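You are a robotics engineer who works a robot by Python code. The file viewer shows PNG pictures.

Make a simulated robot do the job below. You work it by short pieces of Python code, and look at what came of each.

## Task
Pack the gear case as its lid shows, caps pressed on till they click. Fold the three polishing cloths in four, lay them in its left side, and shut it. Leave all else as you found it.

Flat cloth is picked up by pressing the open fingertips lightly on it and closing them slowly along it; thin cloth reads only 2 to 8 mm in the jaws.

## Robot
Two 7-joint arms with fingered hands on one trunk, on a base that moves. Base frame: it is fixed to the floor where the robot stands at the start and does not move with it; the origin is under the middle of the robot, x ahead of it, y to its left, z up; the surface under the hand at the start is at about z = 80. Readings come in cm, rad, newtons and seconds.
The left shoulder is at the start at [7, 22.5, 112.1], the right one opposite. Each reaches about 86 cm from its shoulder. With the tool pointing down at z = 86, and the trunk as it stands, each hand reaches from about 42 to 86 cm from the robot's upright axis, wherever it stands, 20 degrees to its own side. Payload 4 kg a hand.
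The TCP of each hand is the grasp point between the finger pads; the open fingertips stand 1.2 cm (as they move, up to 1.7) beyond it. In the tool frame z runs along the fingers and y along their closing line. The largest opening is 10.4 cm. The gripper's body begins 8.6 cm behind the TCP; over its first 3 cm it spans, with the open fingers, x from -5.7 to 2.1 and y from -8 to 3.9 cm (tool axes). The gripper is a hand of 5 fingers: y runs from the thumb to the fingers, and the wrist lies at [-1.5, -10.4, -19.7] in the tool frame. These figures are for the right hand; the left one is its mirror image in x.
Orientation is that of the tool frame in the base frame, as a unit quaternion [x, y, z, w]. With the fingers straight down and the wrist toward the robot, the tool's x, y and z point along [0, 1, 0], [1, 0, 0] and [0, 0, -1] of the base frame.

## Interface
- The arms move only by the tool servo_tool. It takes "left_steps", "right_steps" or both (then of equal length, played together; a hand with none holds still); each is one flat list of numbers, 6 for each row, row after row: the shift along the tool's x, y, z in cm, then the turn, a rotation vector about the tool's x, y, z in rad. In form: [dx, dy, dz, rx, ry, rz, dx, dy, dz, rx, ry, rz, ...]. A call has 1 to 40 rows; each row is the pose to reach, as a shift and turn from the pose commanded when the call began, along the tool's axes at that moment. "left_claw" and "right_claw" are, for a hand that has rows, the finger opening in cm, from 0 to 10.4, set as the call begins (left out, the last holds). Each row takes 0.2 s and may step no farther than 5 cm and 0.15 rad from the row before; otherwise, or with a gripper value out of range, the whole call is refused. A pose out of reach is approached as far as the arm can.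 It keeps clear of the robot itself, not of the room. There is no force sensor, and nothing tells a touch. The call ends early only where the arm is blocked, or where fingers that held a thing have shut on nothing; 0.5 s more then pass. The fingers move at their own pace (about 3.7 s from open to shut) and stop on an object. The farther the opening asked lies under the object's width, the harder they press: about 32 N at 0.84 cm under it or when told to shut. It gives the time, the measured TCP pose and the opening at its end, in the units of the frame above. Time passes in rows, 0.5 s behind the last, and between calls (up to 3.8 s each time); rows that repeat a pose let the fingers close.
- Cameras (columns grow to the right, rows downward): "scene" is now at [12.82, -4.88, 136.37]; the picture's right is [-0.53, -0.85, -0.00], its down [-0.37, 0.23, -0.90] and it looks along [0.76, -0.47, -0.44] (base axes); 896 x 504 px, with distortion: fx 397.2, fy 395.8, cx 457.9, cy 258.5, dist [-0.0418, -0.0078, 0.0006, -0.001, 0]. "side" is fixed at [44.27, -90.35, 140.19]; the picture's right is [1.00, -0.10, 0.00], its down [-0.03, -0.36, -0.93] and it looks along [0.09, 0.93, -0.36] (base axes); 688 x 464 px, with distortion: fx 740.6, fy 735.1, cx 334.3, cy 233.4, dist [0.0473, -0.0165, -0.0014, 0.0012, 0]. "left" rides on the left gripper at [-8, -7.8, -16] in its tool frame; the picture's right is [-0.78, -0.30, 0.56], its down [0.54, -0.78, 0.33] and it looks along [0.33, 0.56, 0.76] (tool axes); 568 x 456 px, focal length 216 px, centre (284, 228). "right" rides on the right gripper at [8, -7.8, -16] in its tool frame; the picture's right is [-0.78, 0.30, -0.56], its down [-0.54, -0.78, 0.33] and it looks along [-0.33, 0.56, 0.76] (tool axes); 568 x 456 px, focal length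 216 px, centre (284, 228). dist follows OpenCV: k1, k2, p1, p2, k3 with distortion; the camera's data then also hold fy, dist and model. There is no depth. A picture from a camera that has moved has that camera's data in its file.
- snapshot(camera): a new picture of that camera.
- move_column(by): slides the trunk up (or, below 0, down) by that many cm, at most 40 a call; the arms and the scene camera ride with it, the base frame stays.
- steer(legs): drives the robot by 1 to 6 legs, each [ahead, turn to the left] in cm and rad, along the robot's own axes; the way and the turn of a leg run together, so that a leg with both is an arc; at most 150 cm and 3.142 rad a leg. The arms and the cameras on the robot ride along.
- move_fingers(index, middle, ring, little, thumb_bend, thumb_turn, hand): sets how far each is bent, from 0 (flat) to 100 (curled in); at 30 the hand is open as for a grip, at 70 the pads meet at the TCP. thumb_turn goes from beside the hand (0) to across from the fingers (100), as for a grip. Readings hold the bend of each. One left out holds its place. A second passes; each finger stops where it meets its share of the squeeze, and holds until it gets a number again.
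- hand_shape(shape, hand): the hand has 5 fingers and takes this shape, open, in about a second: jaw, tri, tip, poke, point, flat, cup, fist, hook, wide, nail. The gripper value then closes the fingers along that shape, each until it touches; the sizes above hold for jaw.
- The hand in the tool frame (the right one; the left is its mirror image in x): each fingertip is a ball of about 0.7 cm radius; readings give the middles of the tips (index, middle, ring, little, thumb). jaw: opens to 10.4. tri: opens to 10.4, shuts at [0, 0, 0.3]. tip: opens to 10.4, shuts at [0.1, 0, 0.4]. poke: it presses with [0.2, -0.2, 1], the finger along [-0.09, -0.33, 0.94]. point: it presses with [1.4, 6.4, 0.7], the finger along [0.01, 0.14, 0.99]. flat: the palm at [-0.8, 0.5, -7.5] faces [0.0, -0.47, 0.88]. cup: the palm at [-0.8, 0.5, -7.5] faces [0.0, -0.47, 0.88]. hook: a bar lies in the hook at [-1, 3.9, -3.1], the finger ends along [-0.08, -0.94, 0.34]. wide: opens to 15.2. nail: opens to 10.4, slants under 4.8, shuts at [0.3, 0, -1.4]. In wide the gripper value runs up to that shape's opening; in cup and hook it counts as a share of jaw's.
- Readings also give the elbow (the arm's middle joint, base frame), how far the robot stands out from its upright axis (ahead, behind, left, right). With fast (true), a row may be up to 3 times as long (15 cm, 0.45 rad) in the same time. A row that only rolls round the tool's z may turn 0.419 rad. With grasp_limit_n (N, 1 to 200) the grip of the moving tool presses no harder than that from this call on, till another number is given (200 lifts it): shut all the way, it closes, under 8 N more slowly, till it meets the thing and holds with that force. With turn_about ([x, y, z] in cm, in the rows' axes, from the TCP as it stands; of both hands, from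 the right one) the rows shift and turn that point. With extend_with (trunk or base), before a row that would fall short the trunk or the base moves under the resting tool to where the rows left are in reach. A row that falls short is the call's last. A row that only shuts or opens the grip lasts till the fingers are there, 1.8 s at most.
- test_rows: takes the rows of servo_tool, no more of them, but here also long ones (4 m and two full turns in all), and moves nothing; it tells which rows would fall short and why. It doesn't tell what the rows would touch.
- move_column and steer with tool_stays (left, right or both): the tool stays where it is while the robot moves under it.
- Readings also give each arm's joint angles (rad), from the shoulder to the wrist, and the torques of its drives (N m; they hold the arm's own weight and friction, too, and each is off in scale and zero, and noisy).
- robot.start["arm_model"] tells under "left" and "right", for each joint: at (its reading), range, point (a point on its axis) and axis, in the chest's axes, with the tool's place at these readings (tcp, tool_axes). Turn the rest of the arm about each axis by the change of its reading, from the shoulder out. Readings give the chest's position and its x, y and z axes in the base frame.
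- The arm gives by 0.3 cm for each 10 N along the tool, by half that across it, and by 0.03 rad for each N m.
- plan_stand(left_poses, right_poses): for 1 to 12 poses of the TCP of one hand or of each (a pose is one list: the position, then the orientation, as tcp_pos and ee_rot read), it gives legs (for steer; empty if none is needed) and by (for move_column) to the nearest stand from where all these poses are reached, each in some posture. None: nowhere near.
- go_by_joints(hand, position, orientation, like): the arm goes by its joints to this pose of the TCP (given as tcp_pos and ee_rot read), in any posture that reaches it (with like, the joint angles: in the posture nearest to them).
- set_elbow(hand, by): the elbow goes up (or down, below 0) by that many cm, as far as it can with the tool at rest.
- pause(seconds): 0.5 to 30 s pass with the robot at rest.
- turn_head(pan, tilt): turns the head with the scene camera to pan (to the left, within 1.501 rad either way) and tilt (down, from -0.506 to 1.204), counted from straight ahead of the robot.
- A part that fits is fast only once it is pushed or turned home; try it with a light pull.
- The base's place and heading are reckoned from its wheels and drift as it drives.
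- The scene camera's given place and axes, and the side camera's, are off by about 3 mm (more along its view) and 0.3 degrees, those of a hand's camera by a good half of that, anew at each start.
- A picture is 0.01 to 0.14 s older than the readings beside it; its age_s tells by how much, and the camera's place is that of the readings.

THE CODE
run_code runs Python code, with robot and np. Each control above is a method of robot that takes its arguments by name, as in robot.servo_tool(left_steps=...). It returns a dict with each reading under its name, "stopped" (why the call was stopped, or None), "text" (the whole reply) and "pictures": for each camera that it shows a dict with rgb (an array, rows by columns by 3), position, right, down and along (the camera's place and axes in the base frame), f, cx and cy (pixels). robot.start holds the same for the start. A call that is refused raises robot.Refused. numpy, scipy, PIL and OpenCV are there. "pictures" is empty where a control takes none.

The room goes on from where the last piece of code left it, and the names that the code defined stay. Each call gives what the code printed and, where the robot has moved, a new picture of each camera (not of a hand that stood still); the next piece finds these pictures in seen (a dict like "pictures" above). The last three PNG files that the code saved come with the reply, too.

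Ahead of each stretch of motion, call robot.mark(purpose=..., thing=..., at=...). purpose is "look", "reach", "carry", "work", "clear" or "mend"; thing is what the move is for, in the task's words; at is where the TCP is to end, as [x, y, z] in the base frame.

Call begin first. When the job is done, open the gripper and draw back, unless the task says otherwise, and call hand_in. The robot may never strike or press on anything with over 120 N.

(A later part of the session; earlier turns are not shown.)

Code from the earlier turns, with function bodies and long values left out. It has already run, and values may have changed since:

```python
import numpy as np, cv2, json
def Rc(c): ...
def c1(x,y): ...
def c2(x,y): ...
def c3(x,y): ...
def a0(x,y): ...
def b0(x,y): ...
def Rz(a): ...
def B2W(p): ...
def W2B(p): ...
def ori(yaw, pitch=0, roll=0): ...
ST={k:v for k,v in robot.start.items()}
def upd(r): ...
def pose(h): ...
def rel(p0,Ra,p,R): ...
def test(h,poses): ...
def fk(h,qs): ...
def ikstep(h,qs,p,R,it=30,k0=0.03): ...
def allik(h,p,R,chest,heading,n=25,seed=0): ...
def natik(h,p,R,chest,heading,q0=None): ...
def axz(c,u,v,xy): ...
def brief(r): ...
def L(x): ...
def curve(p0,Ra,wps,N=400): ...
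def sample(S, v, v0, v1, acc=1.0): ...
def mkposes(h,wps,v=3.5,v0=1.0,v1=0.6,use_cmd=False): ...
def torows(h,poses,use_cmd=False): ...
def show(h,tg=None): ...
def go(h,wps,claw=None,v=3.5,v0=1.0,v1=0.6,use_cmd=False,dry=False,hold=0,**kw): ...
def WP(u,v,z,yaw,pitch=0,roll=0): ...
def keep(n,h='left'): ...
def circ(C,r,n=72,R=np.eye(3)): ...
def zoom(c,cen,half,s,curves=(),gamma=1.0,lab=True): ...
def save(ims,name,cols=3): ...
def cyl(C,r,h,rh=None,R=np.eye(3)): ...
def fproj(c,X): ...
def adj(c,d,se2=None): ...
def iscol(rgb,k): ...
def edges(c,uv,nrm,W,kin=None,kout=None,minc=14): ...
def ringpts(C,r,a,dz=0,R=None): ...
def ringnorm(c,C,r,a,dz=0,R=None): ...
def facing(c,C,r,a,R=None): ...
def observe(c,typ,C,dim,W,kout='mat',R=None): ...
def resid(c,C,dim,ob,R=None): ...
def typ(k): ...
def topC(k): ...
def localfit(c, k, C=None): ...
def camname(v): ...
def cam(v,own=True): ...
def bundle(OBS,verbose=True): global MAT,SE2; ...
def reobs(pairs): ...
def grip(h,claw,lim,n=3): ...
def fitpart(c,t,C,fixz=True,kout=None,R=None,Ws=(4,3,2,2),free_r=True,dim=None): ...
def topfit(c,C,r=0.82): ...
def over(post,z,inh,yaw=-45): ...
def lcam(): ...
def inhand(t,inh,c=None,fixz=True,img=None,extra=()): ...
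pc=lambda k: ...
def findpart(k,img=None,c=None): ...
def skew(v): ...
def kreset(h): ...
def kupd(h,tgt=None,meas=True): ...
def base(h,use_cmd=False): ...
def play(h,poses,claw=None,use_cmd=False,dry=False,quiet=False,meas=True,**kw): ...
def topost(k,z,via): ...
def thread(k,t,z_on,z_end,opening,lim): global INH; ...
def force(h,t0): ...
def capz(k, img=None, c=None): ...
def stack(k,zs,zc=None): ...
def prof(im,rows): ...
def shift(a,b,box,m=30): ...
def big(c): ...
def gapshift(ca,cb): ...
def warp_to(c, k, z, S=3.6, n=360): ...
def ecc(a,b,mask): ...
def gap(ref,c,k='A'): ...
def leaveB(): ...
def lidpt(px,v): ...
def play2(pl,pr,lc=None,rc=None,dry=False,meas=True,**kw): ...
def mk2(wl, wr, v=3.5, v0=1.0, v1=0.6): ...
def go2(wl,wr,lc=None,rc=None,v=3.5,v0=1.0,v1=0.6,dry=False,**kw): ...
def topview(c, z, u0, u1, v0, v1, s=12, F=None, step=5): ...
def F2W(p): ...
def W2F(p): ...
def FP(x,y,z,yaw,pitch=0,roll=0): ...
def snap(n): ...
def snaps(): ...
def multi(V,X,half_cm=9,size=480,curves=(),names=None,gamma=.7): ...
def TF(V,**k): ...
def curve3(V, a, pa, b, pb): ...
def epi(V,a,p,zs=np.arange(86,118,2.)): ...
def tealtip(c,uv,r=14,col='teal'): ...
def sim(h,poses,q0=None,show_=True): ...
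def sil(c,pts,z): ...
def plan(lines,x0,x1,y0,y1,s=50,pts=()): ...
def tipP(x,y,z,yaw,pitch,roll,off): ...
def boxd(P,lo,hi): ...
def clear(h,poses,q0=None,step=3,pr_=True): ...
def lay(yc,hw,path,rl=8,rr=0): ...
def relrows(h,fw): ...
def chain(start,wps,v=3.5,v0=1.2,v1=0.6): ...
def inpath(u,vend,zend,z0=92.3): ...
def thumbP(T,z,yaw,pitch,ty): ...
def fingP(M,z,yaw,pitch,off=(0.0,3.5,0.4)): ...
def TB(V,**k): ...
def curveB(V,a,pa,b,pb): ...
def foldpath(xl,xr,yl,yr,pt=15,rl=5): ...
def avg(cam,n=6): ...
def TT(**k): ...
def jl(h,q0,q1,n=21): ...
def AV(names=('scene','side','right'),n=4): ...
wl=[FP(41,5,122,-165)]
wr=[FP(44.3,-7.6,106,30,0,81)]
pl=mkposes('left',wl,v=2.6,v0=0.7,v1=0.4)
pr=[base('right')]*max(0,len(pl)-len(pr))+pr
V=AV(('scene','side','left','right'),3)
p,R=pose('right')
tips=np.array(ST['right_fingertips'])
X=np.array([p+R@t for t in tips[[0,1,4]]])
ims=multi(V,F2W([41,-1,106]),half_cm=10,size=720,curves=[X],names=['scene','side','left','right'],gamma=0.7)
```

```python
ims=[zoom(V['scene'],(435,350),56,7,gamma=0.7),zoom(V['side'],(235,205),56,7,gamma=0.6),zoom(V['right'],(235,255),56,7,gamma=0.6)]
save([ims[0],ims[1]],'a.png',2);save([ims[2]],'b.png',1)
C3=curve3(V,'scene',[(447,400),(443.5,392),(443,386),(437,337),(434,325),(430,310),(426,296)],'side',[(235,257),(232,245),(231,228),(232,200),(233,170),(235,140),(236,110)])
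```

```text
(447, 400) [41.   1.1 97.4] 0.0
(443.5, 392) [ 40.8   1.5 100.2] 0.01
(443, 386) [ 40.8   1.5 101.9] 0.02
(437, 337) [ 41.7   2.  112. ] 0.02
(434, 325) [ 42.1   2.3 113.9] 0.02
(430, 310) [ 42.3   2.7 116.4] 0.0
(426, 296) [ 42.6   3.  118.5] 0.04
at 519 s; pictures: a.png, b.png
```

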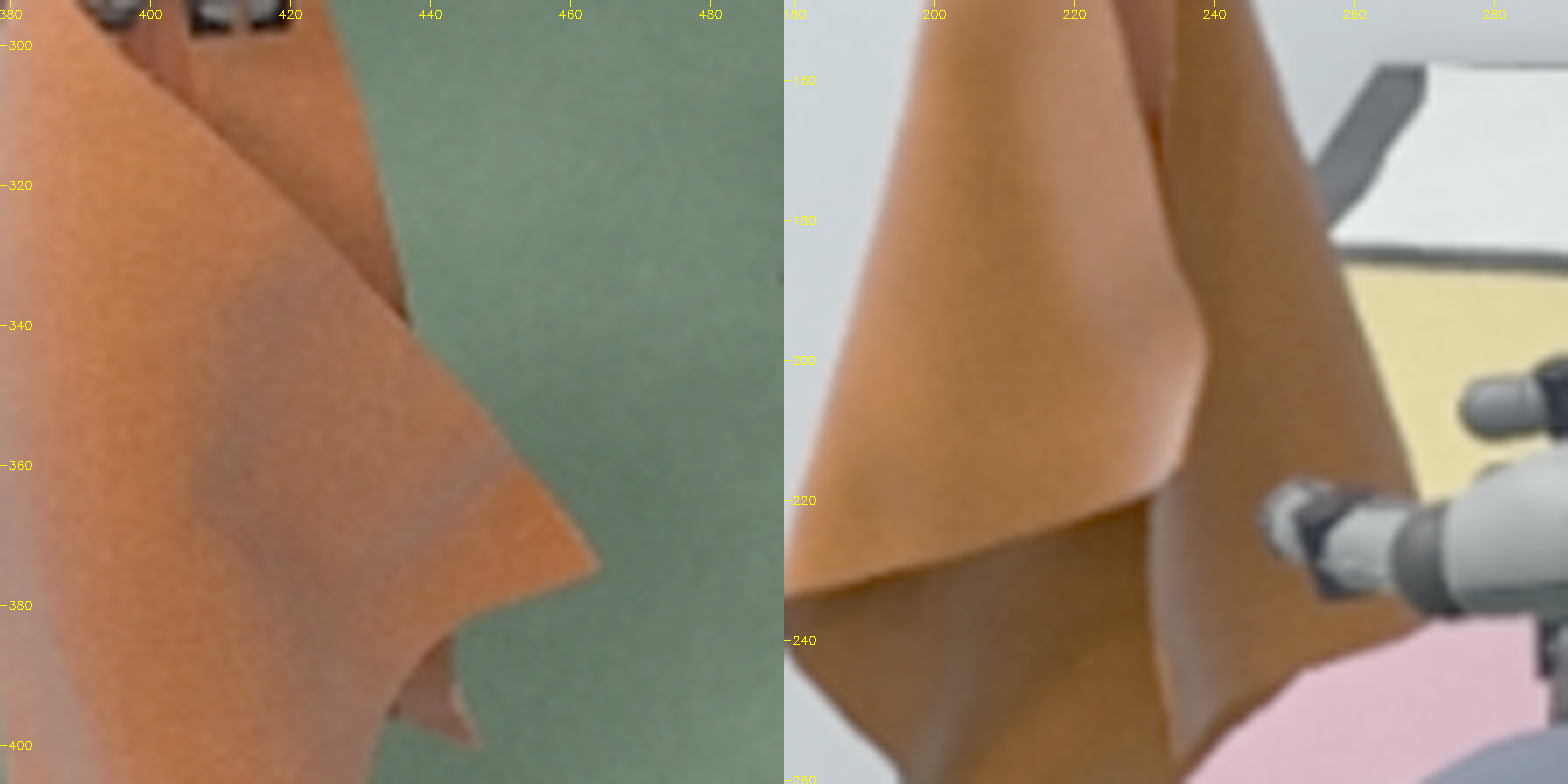

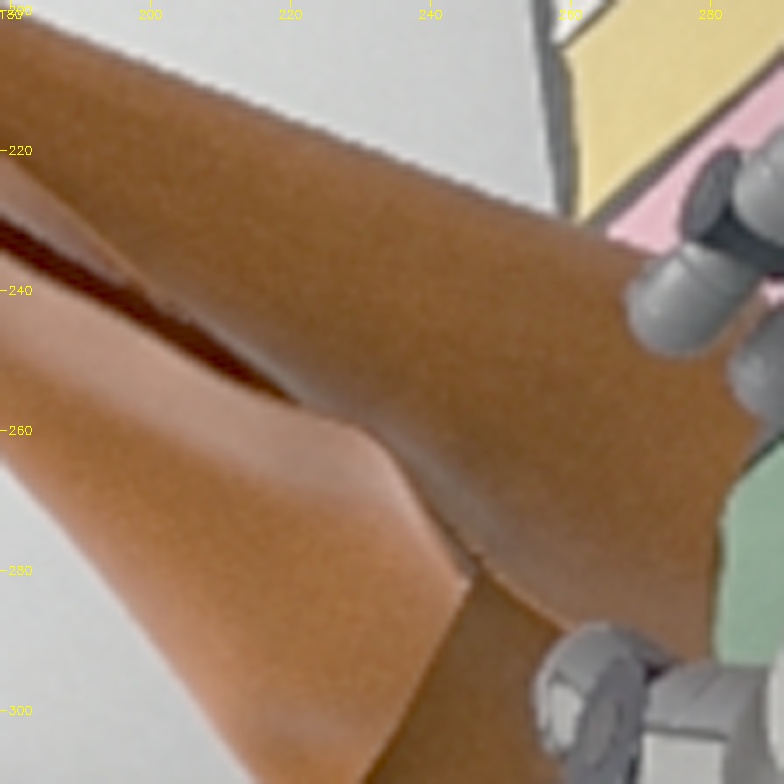

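```python
off=(0,2.43,0.41)
wp=[tipP(44.2,-2.6,105.8,30,0,81,off),tipP(42.6,-0.2,105.6,30,0,81,off),tipP(41.0,0.15,105.6,30,0,81,off),tipP(39.7,0.7,105.6,30,0,81,off)]
r=go('right',wp,v=1.1,v0=0.7,v1=0.4)
V=AV(('scene','side','right'),2)
p,R=pose('right');tips=np.array(ST['right_fingertips']);X=np.array([p+R@t for t in tips[[0,1,4]]]);print([W2F(x).round(1) for x in X])
ims=multi(V,F2W([39.5,0,105.5]),half_cm=6.5,size=590,curves=[X],names=['scene','side','right'],gamma=0.7)
save(ims,'a.png',3)
```

```text
right t=521.8 B=[ 35.09  13.97 105.66] w=3.57 q=[ 0.42  0.82 -0.91  1.95  2.21 -0.58  0.04] elb=[ 34. -35. 109.] chest=130.43 err=[-0.04 -0.   -0.  ] rerr=[ 0.002 -0.003 -0.   ]
[array([ 39.6,   0.8, 106.5]), array([ 39.8,   0.6, 104.7]), array([ 35.3,  -2. , 105.6])]
at 523 s; pictures: scene, right, side, a.png
```

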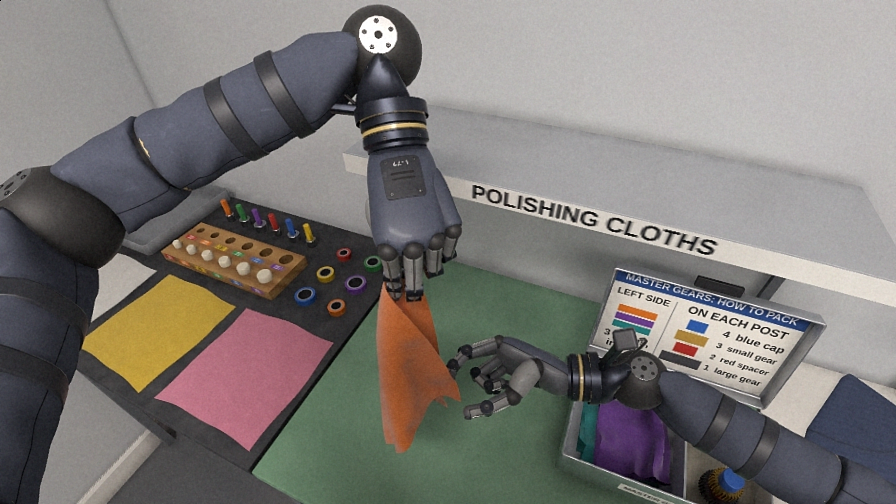

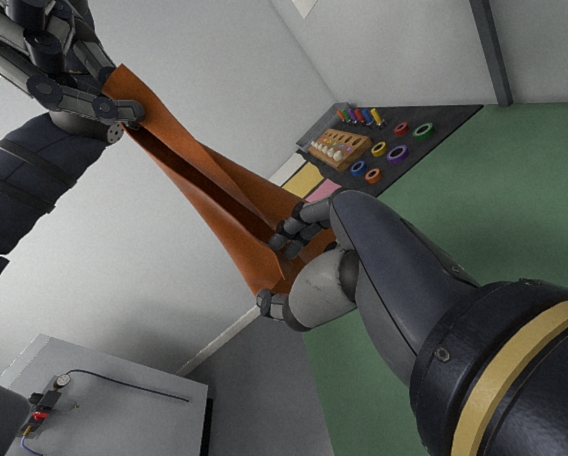

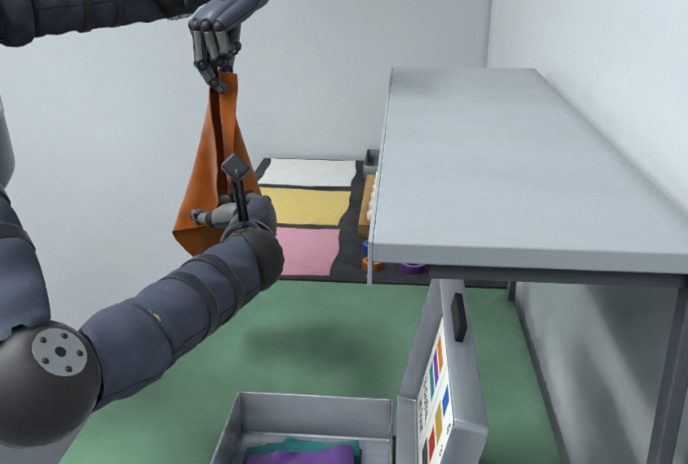

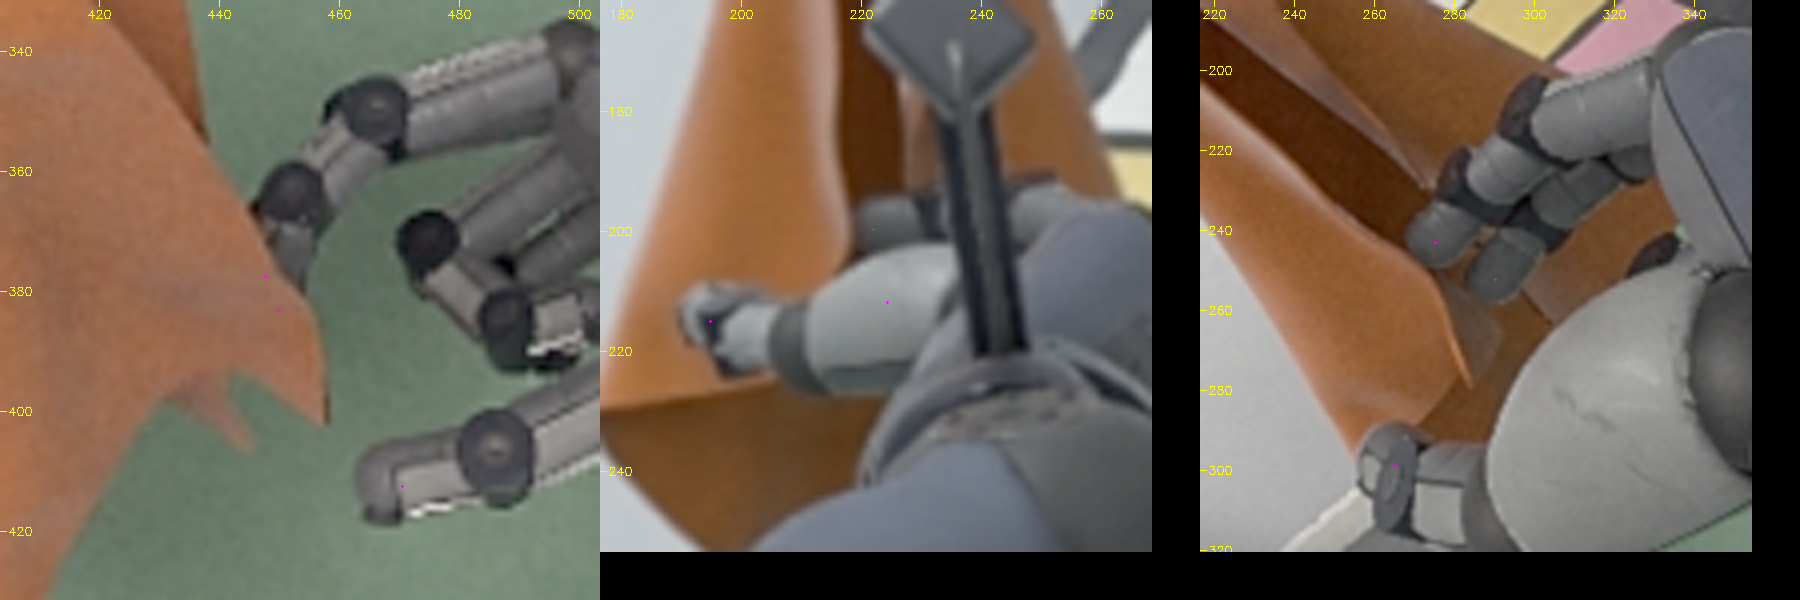

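```python
K=TF(V,scene=(458,402.5),right=(284.5,279))
print('top edge');C1=curve3(V,'scene',[(457,392),(454,381),(447,368),(438,355),(425,336)],'right',[(284.5,279),(279,266),(275,255),(268,248),(250,239),(236,226),(217,210),(190,190)])
print('lower edge');C2=curve3(V,'scene',[(450,396),(443,393),(432,396),(420,420)],'right',[(283,273),(276,282),(268,289),(258,298)])
print('lat');C3=curve3(V,'scene',[(446,406),(443,398),(438,352),(435,335)],'right',[(320,280),(305,263),(297,255),(273,229),(240,190),(210,160)])
```

```text
[ 37.42  -0.47 104.13] [0.04, 0.04]
top edge
(457, 392) [ 38.1  -0.4 105.5] 0.0
(454, 381) [ 38.8   0.  107. ] 0.0
(447, 368) [ 38.7   0.8 110.3] 0.01
(438, 355) [ 38.8   1.8 112.9] 0.01
(425, 336) [ 39.2   3.2 115.2] 0.49
lower edge
(450, 396) [ 38.    0.5 104.2] 0.24
(443, 393) [ 38.2   1.3 103.9] 0.57
(432, 396) [ 38.2   2.7 103. ] 0.64
(420, 420) [ 36.4   4.5 101.4] 0.0
lat
(446, 406) [39.5  1.2 99. ] 0.03
(443, 398) [ 39.8   1.6 100.7] 0.0
(438, 352) [ 41.1   2.  110. ] 0.02
(435, 335) [ 41.6   2.2 112.9] 0.02
at 523 s; pictures: none, as the robot has not moved
```

```python
r=go('right',[tipP(39.15,2.45,105.4,30,0,81,off)],v=0.7,v0=0.5,v1=0.3)
V=AV(('scene','right'),2)
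p,R=pose('right');tips=np.array(ST['right_fingertips']);X=np.array([p+R@t for t in tips[[0,1,4]]]);print([W2F(x).round(1) for x in X])
ims=multi(V,F2W([38.5,1,105.5]),half_cm=6,size=700,curves=[X],names=['scene','right'],gamma=0.7)
save(ims,'a.png',2)
```

```text
right t=524.4 B=[ 33.95  15.35 105.44] w=3.57 q=[ 0.44  0.79 -0.95  1.96  2.16 -0.54  0.08] elb=[ 34. -34. 109.] chest=130.43 err=[ 0.01 -0.02 -0.02] rerr=[ 0.003 -0.004  0.002]
[array([ 39.1,   2.5, 106.3]), array([ 39.3,   2.3, 104.5]), array([ 34.8,  -0.3, 105.4])]
at 525 s; pictures: scene, right, side, a.png
```

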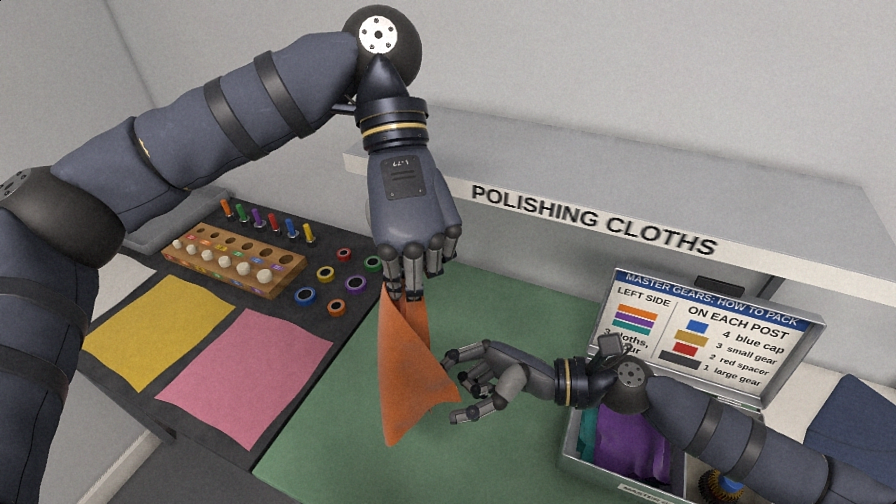

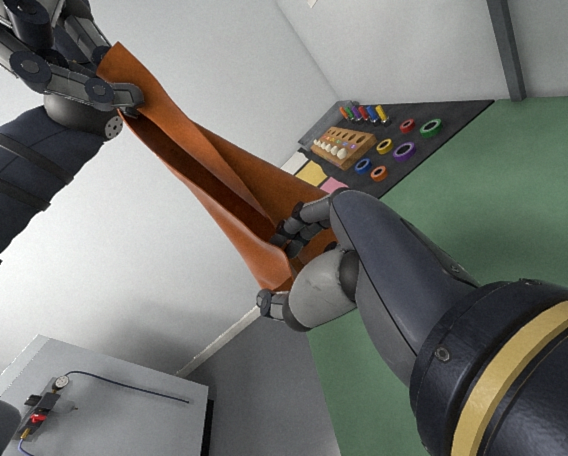

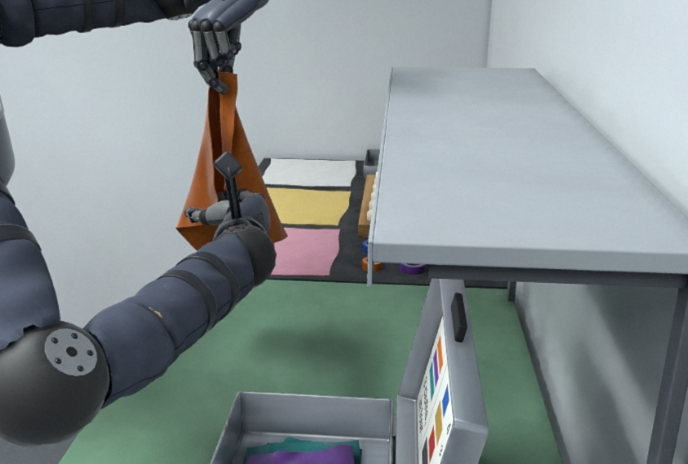

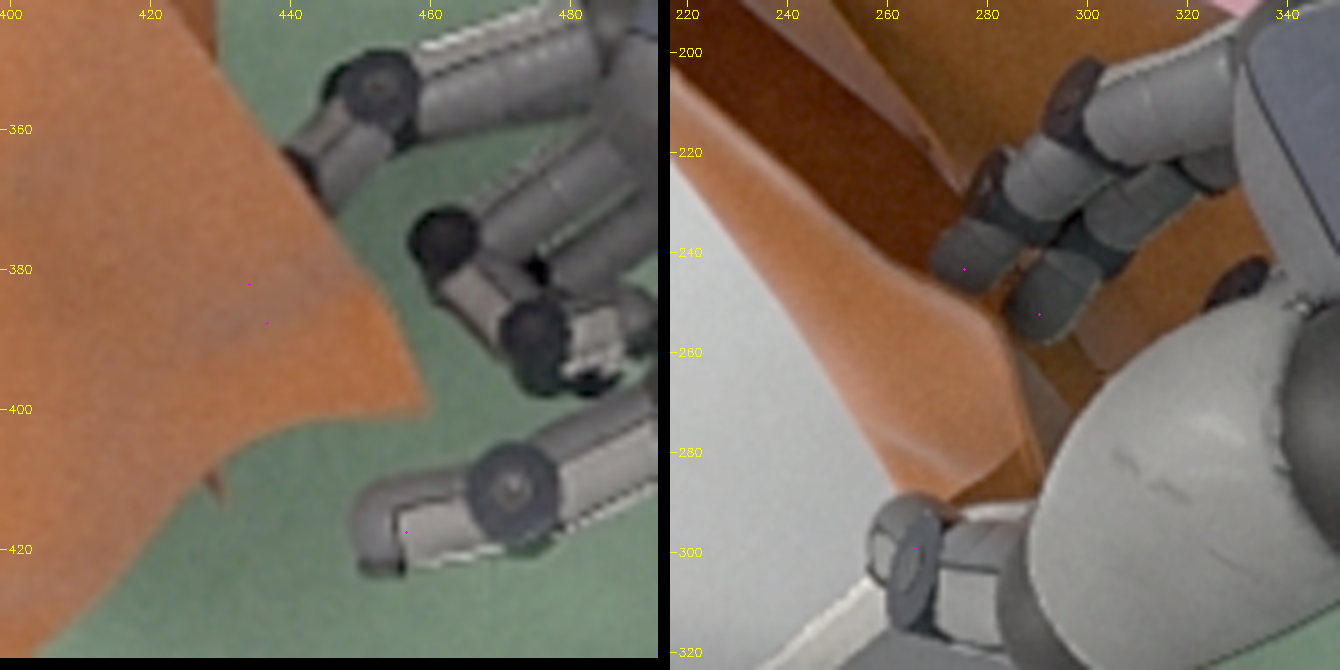

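```python
p0,R0_=base('right')
ps=[(p0+R0_@np.array([0,1.0*t,0]),R0_) for t in (0.15,0.35,0.55,0.75,0.9,1,1,1)]
r=play('right',ps,0,grasp_limit_n=20)
V=AV(('scene','side','right'),2)
p,R=pose('right');tips=np.array(ST['right_fingertips']);X=np.array([p+R@t for t in tips[[0,1,4]]]);print(tips[[0,1,4]],W2F(p).round(1))
ims=multi(V,p,half_cm=6,size=700,curves=[X],names=['scene','right'],gamma=0.7)
save(ims,'a.png',2)
```

```text
right t=531.0 B=[ 34.56  16.13 105.45] w=0.0 q=[ 0.46  0.77 -0.96  1.93  2.16 -0.55  0.09] elb=[ 35. -34. 109.] chest=130.43 err=[ 0.01 -0.03 -0.01] rerr=[ 0.003 -0.002  0.001]
[[ 0.92  0.33  0.42]
 [-0.81  0.32  0.55]
 [-0.03 -0.8   0.43]] [ 38.1   1.3 105.4]
at 532 s; pictures: scene, right, side, a.png
```

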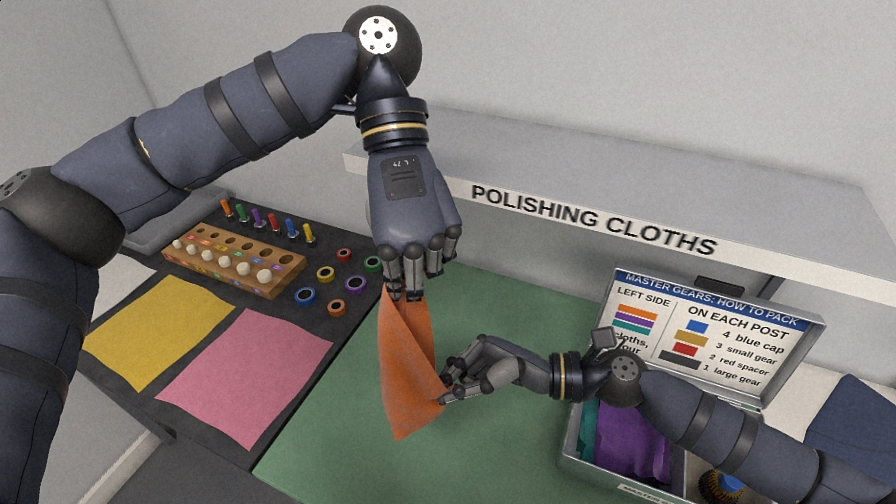

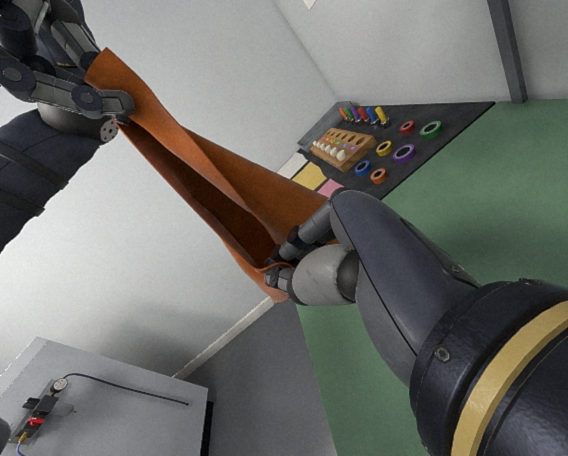

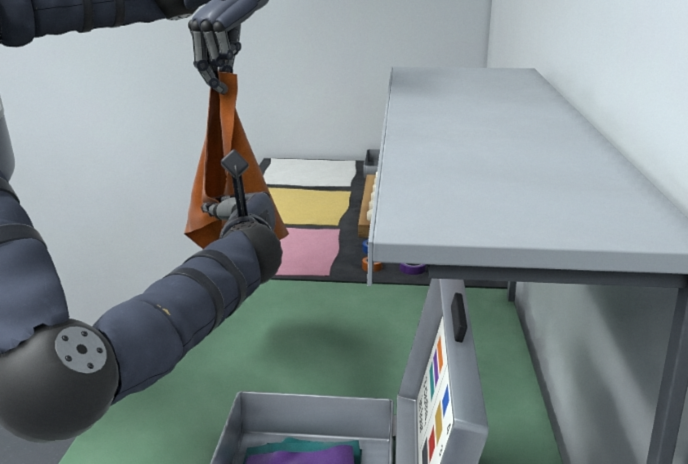

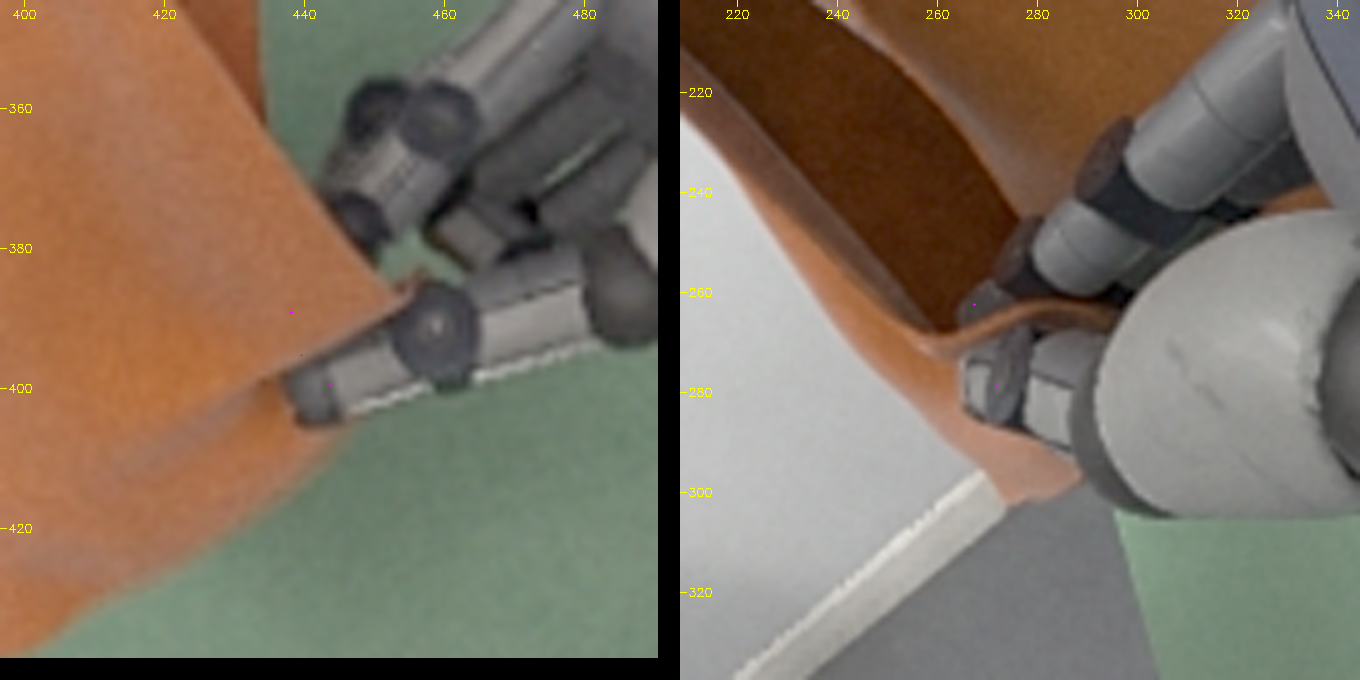

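```python
wl=[FP(42,7,121,-120),FP(42.5,10,116.5,-78,-3),FP(39,12.15,108.5,-42,-11,5)]
wr=[FP(40,-1.2,105.3,36,0,70),FP(42,-5.5,106.5,42,-3,38),FP(39,-7.65,108.5,42,-11,0)]
pl,pr=mk2(wl,wr,v=3.4,v0=0.9,v1=0.6)
print(len(pl),[round(float(np.linalg.norm(a[0]-b[0])),1) for a,b in zip(pl,pr)])
clear('left',pl,step=6);clear('right',pr,step=6)
robot.mark(purpose='work',thing='spread the orange polishing cloth',at=L(wr[-1][0]))
r=play2(pl,pr)
```

```text
24 [17.2, 17.3, 17.4, 17.5, 17.5, 17.6, 17.7, 17.8, 17.9, 18.0, 18.0, 18.1, 18.2, 18.4, 18.5, 18.4, 18.4, 18.5, 18.7, 18.9, 19.2, 19.4, 19.7, 19.8]
0 [ 41.1   5.1 122. ] [ 1.63  0.41 -1.31  1.56  2.3  -1.85 -1.46] e 0.0 elbB [ 22.  46. 133.] shelf 17.9 lid 38.2
6 [ 41.8   6.5 121.3] [ 1.63  0.63 -1.33  1.74  2.24 -1.52 -1.05] e 0.0 elbB [ 17.  51. 133.] shelf 18.7 lid 38.2
12 [ 42.5   9.1 118.6] [ 1.63  0.85 -1.38  1.98  1.99 -1.23 -0.49] e 0.0 elbB [ 10.  54. 132.] shelf 17.5 lid 38.4
18 [ 41.2  11.  112.8] [ 1.64  0.94 -1.52  2.25  1.47 -1.15  0.32] e 0.0 elbB [  8.  55. 132.] shelf 18.3 lid 38.2
23 [ 39.   12.1 108.5] [ 1.58  0.91 -1.6   2.38  1.18 -1.28  0.77] e 0.0 elbB [  9.  55. 131.] shelf 20.5 lid 38.9
left min clearance [17.3 38.1]
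0 [ 38.2   1.3 105.4] [ 0.47  0.77 -0.95  1.93  2.14 -0.56  0.1 ] e 0.0 elbB [ 35. -34. 109.] shelf 13.4 lid 16.4
6 [ 39.6  -0.6 105.3] [ 0.54  0.78 -0.92  1.89  2.03 -0.71  0.17] e 0.0 elbB [ 36. -33. 110.] shelf 9.3 lid 14.0
12 [ 41.8  -4.  105.9] [ 0.79  0.83 -0.98  1.94  1.74 -0.89  0.33] e 0.0 elbB [ 40. -33. 115.] shelf 4.4 lid 14.8
18 [ 40.9  -6.8 107.4] [ 1.08  0.82 -1.12  2.16  1.32 -1.22  0.61] e 0.0 elbB [ 44. -31. 120.] shelf 8.8 lid 19.4
23 [ 39.   -7.6 108.5] [ 1.25  0.72 -1.25  2.3   1.14 -1.48  0.76] e 0.0 elbB [ 46. -27. 123.] shelf 6.7 lid 19.2
right min clearance [ 4.4 13.3]
left t=537.2 B=[ 31.12  26.38 108.54] w=0.0 q=[ 1.61  0.91 -1.63  2.39  1.18 -1.26  0.79] elb=[  9.  55. 131.] chest=130.43 err=[-0.04 -0.05  0.04] rerr=[ 0.001 -0.003  0.003]
right t=537.2 B=[ 38.94   8.23 108.55] w=0.0 q=[ 1.32  0.74 -1.32  2.3   1.16 -1.43  0.78] elb=[ 46. -28. 124.] chest=130.43 err=[0.05 0.03 0.05] rerr=[ 0.002 -0.001 -0.001]
at 537 s; pictures: scene, right, left, side
```

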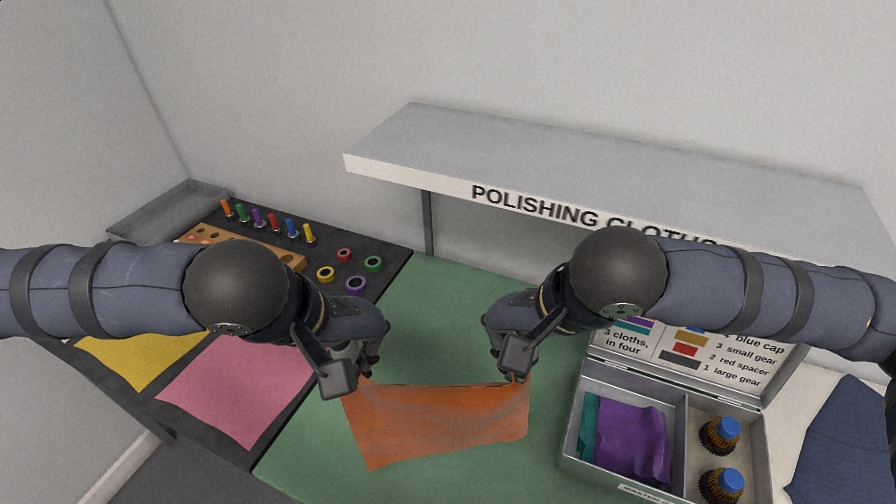

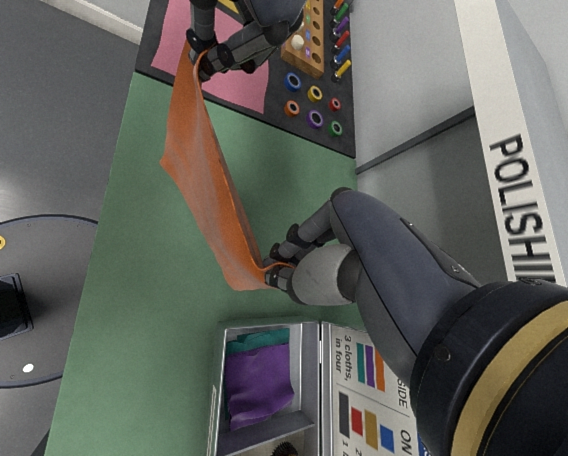

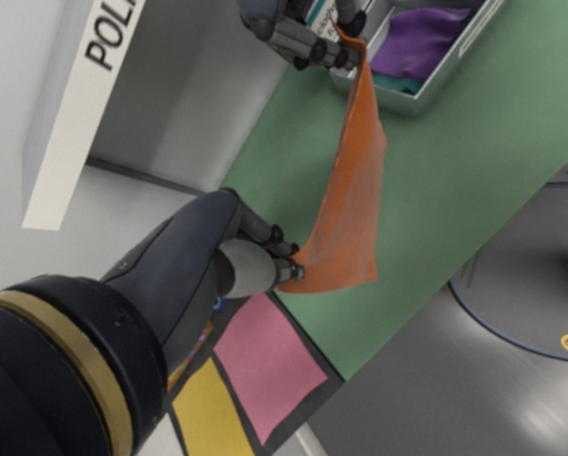

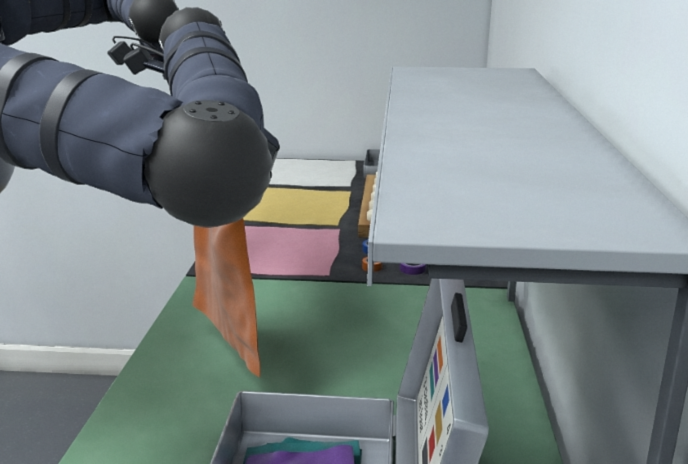

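```python
V=snaps()
ims=multi(V,F2W([39,2.2,99]),half_cm=18,size=760,names=['scene','side','left','right'],gamma=0.8)
save(ims,'a.png',2)
```

```text
at 538 s; pictures: a.png
```

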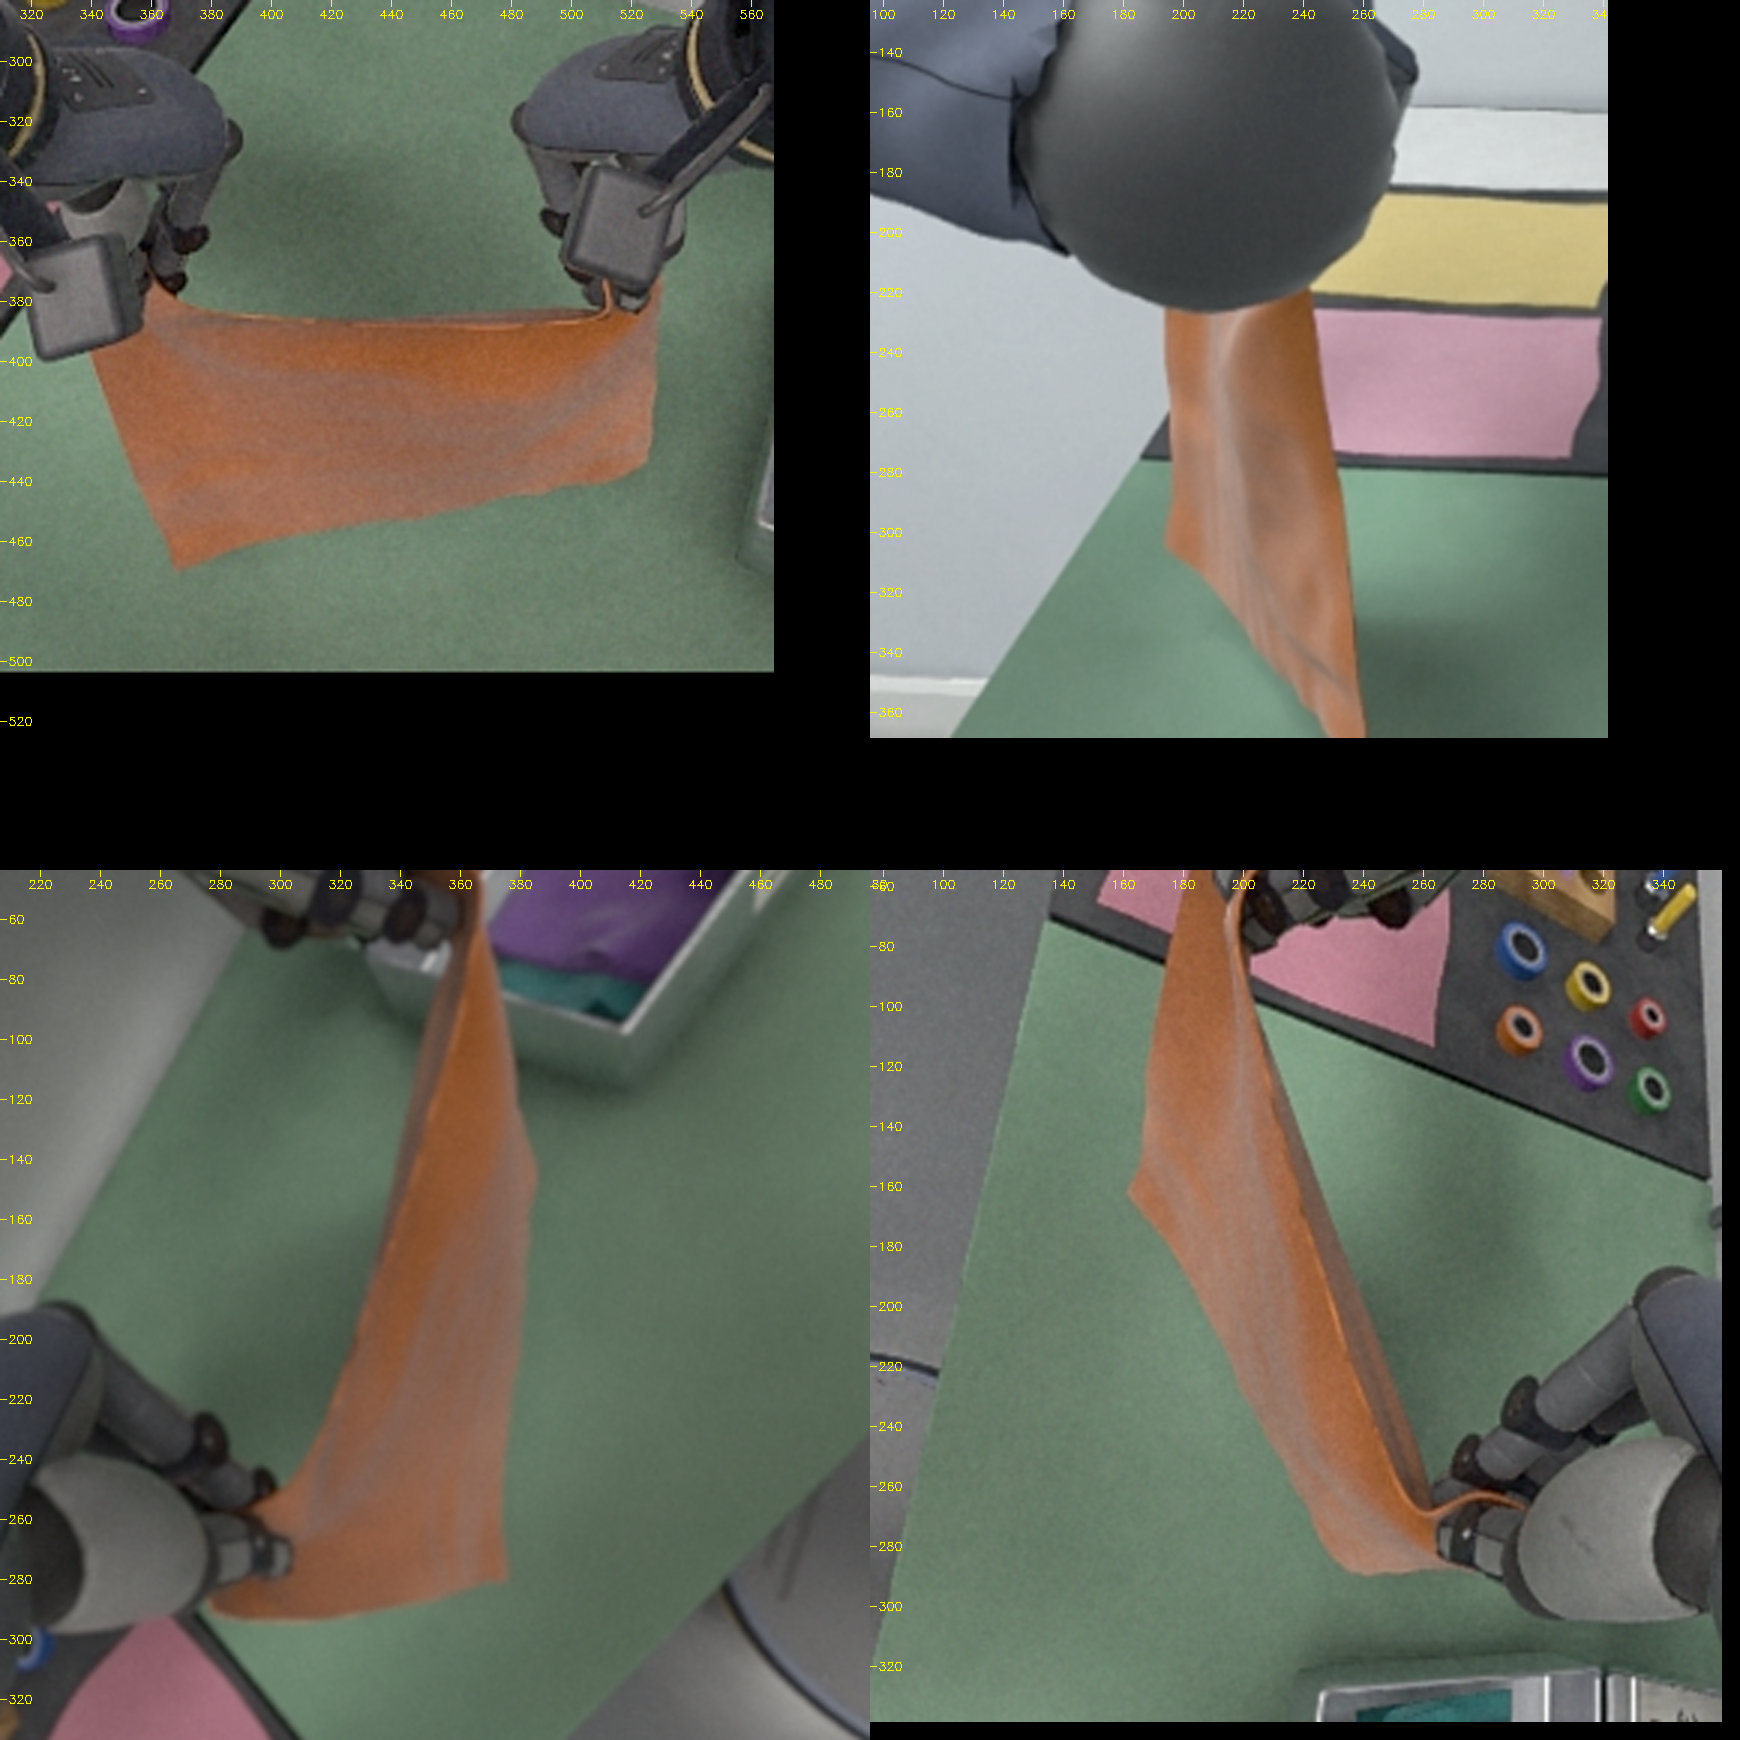

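```python
TF(V,scene=(368,469),left=(376,280),right=(162,162),side=(194,305))
save([zoom(V['side'],(240,345),50,6),zoom(V['scene'],(500,420),50,6)],'a.png',2)
path=[(39.6,107.3,-.8,24,32,-13),(42.3,104.3,-.6,18,28,-10),(47.5,100.6,-.3,18,26,-5),(52.5,95.6,0,20,24,0),(57.3,90.6,0,22,22,2),(62.2,86.3,0,22,22,5),(67,84.5,0,22,22,8)]
wl,wr=lay(3.0,10.1,path,rl=5)
pl,pr=mk2(wl,wr,v=2.2,v0=0.9,v1=0.6)
print(len(pl));clear('left',pl,step=5);clear('right',pr,step=3)
play2(pl,pr,dry=True)
```

```text
[36.05 14.01 84.06] [0.07, 0.17, 0.17, 0.09]
23
0 [ 39.   12.1 108.5] [ 1.61  0.9  -1.63  2.38  1.18 -1.28  0.83] e 0.0 elbB [  9.  55. 131.] shelf 20.5 lid 38.9
5 [ 40.5  12.4 106.1] [ 1.55  0.83 -1.66  2.34  1.05 -1.4   1.17] e 0.0 elbB [ 11.  54. 130.] shelf 19.6 lid 38.7
10 [49.1 12.9 99.2] [ 1.37  0.81 -1.71  2.1   0.73 -1.18  1.14] e 0.0 elbB [ 11.  53. 125.] shelf 15.8 lid 36.5
15 [56.5 13.1 91.4] [ 1.2   0.72 -1.7   1.76  0.56 -0.89  1.03] e 0.0 elbB [ 12.  52. 121.] shelf 17.2 lid 33.9
20 [64.7 13.1 85.2] [ 1.09  0.55 -1.65  1.31  0.5  -0.61  0.94] e 0.0 elbB [ 16.  48. 117.] shelf 17.6 lid 31.6
22 [67.  13.1 84.5] [ 1.08  0.5  -1.63  1.19  0.53 -0.54  0.9 ] e 0.0 elbB [ 17.  46. 116.] shelf 17.0 lid 31.4
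left min clearance [15.8 31.4]
0 [ 39.   -7.7 108.5] [ 1.33  0.73 -1.33  2.3   1.16 -1.43  0.81] e 0.0 elbB [ 46. -28. 125.] shelf 6.7 lid 20.0
3 [ 39.4  -7.8 107.8] [ 1.34  0.71 -1.37  2.28  1.13 -1.47  0.93] e 0.0 elbB [ 46. -27. 125.] shelf 6.6 lid 20.0
6 [ 42.3  -7.7 104.3] [ 1.28  0.71 -1.43  2.22  0.97 -1.4   1.  ] e 0.0 elbB [ 46. -27. 123.] shelf 6.6 lid 19.2
9 [ 47.5  -7.4 100.6] [ 1.21  0.69 -1.47  2.07  0.82 -1.25  0.96] e 0.0 elbB [ 46. -27. 121.] shelf 6.8 lid 17.1
12 [52.  -7.1 96.1] [ 1.12  0.65 -1.48  1.9   0.66 -1.09  0.96] e 0.0 elbB [ 45. -26. 119.] shelf 7.5 lid 14.9
15 [56.5 -7.1 91.4] [ 1.05  0.58 -1.49  1.68  0.59 -0.95  0.93] e 0.0 elbB [ 44. -24. 116.] shelf 8.1 lid 13.1
18 [61.2 -7.1 87. ] [ 1.    0.48 -1.48  1.42  0.54 -0.77  0.87] e 0.0 elbB [ 44. -21. 114.] shelf 8.7 lid 11.0
21 [66.1 -7.1 84.7] [ 0.99  0.37 -1.47  1.14  0.58 -0.59  0.77] e 0.0 elbB [ 43. -17. 113.] shelf 8.6 lid 8.2
22 [67.  -7.1 84.5] [ 1.    0.35 -1.47  1.09  0.6  -0.56  0.75] e 0.0 elbB [ 43. -17. 113.] shelf 8.5 lid 7.8
right min clearance [6.6 7.8]
23 rows ['every row is in reach']
at 538 s; pictures: scene, side, a.png
```

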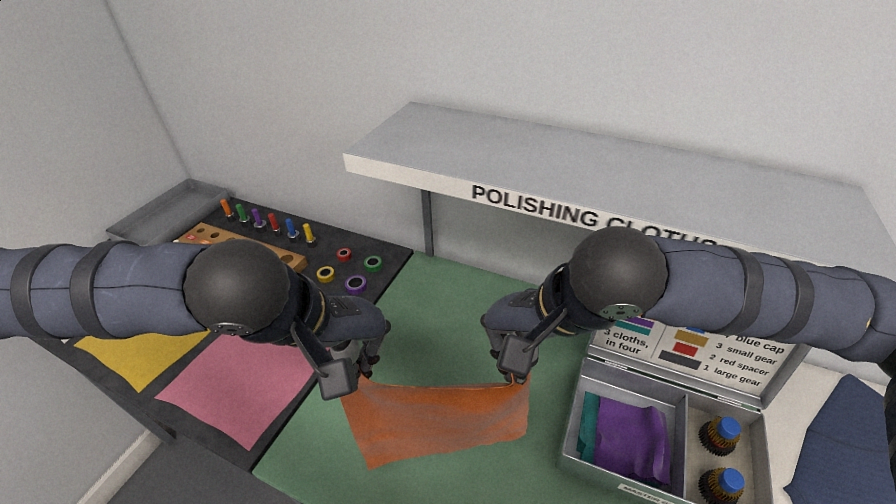

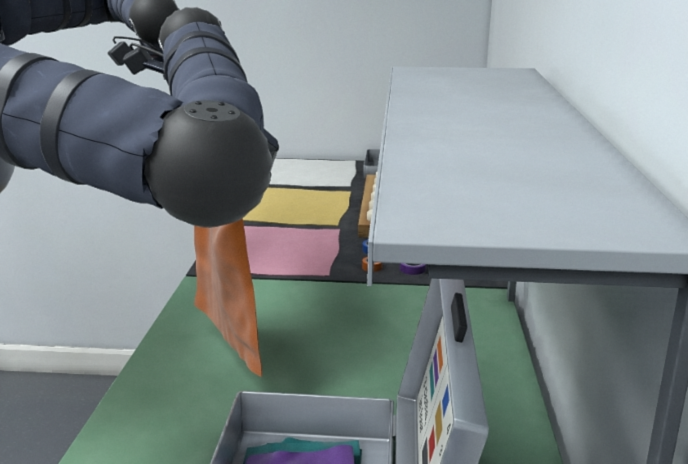

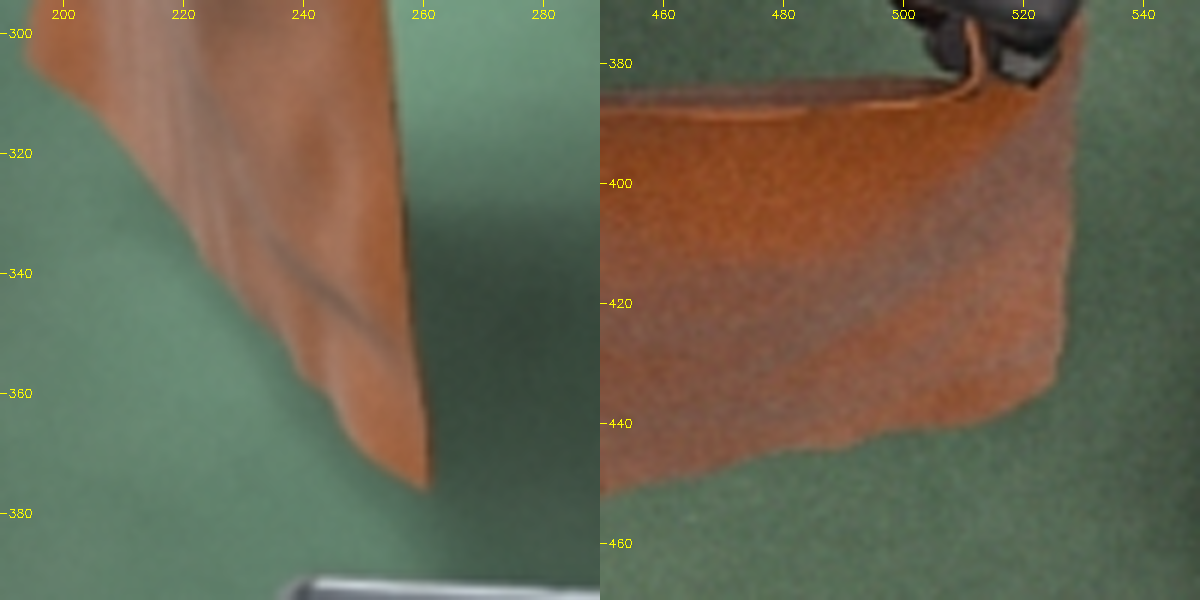

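```python
robot.mark(purpose='work',thing='lay the orange polishing cloth flat on the mat',at=L(wr[-1][0]))
r=play2(pl,pr)
V=snaps()
t=topview(V['scene'],80.2,34,76,-18,24,s=18,F=F2W)
save([t],'a.png',1)
```

```text
left t=543.2 B=[56.58 38.15 84.41] w=0.0 q=[ 1.16  0.48 -1.78  1.18  0.53 -0.49  1.02] elb=[ 18.  47. 118.] chest=130.47 err=[ 0.02 -0.09 -0.09] rerr=[ 0.     0.004 -0.005]
right t=543.2 B=[64.37 19.66 84.48] w=0.0 q=[ 1.    0.35 -1.48  1.09  0.61 -0.56  0.74] elb=[ 43. -17. 114.] chest=130.47 err=[-0.08  0.02 -0.02] rerr=[-0.002  0.006  0.006]
at 543 s; pictures: scene, right, left, side, a.png
```

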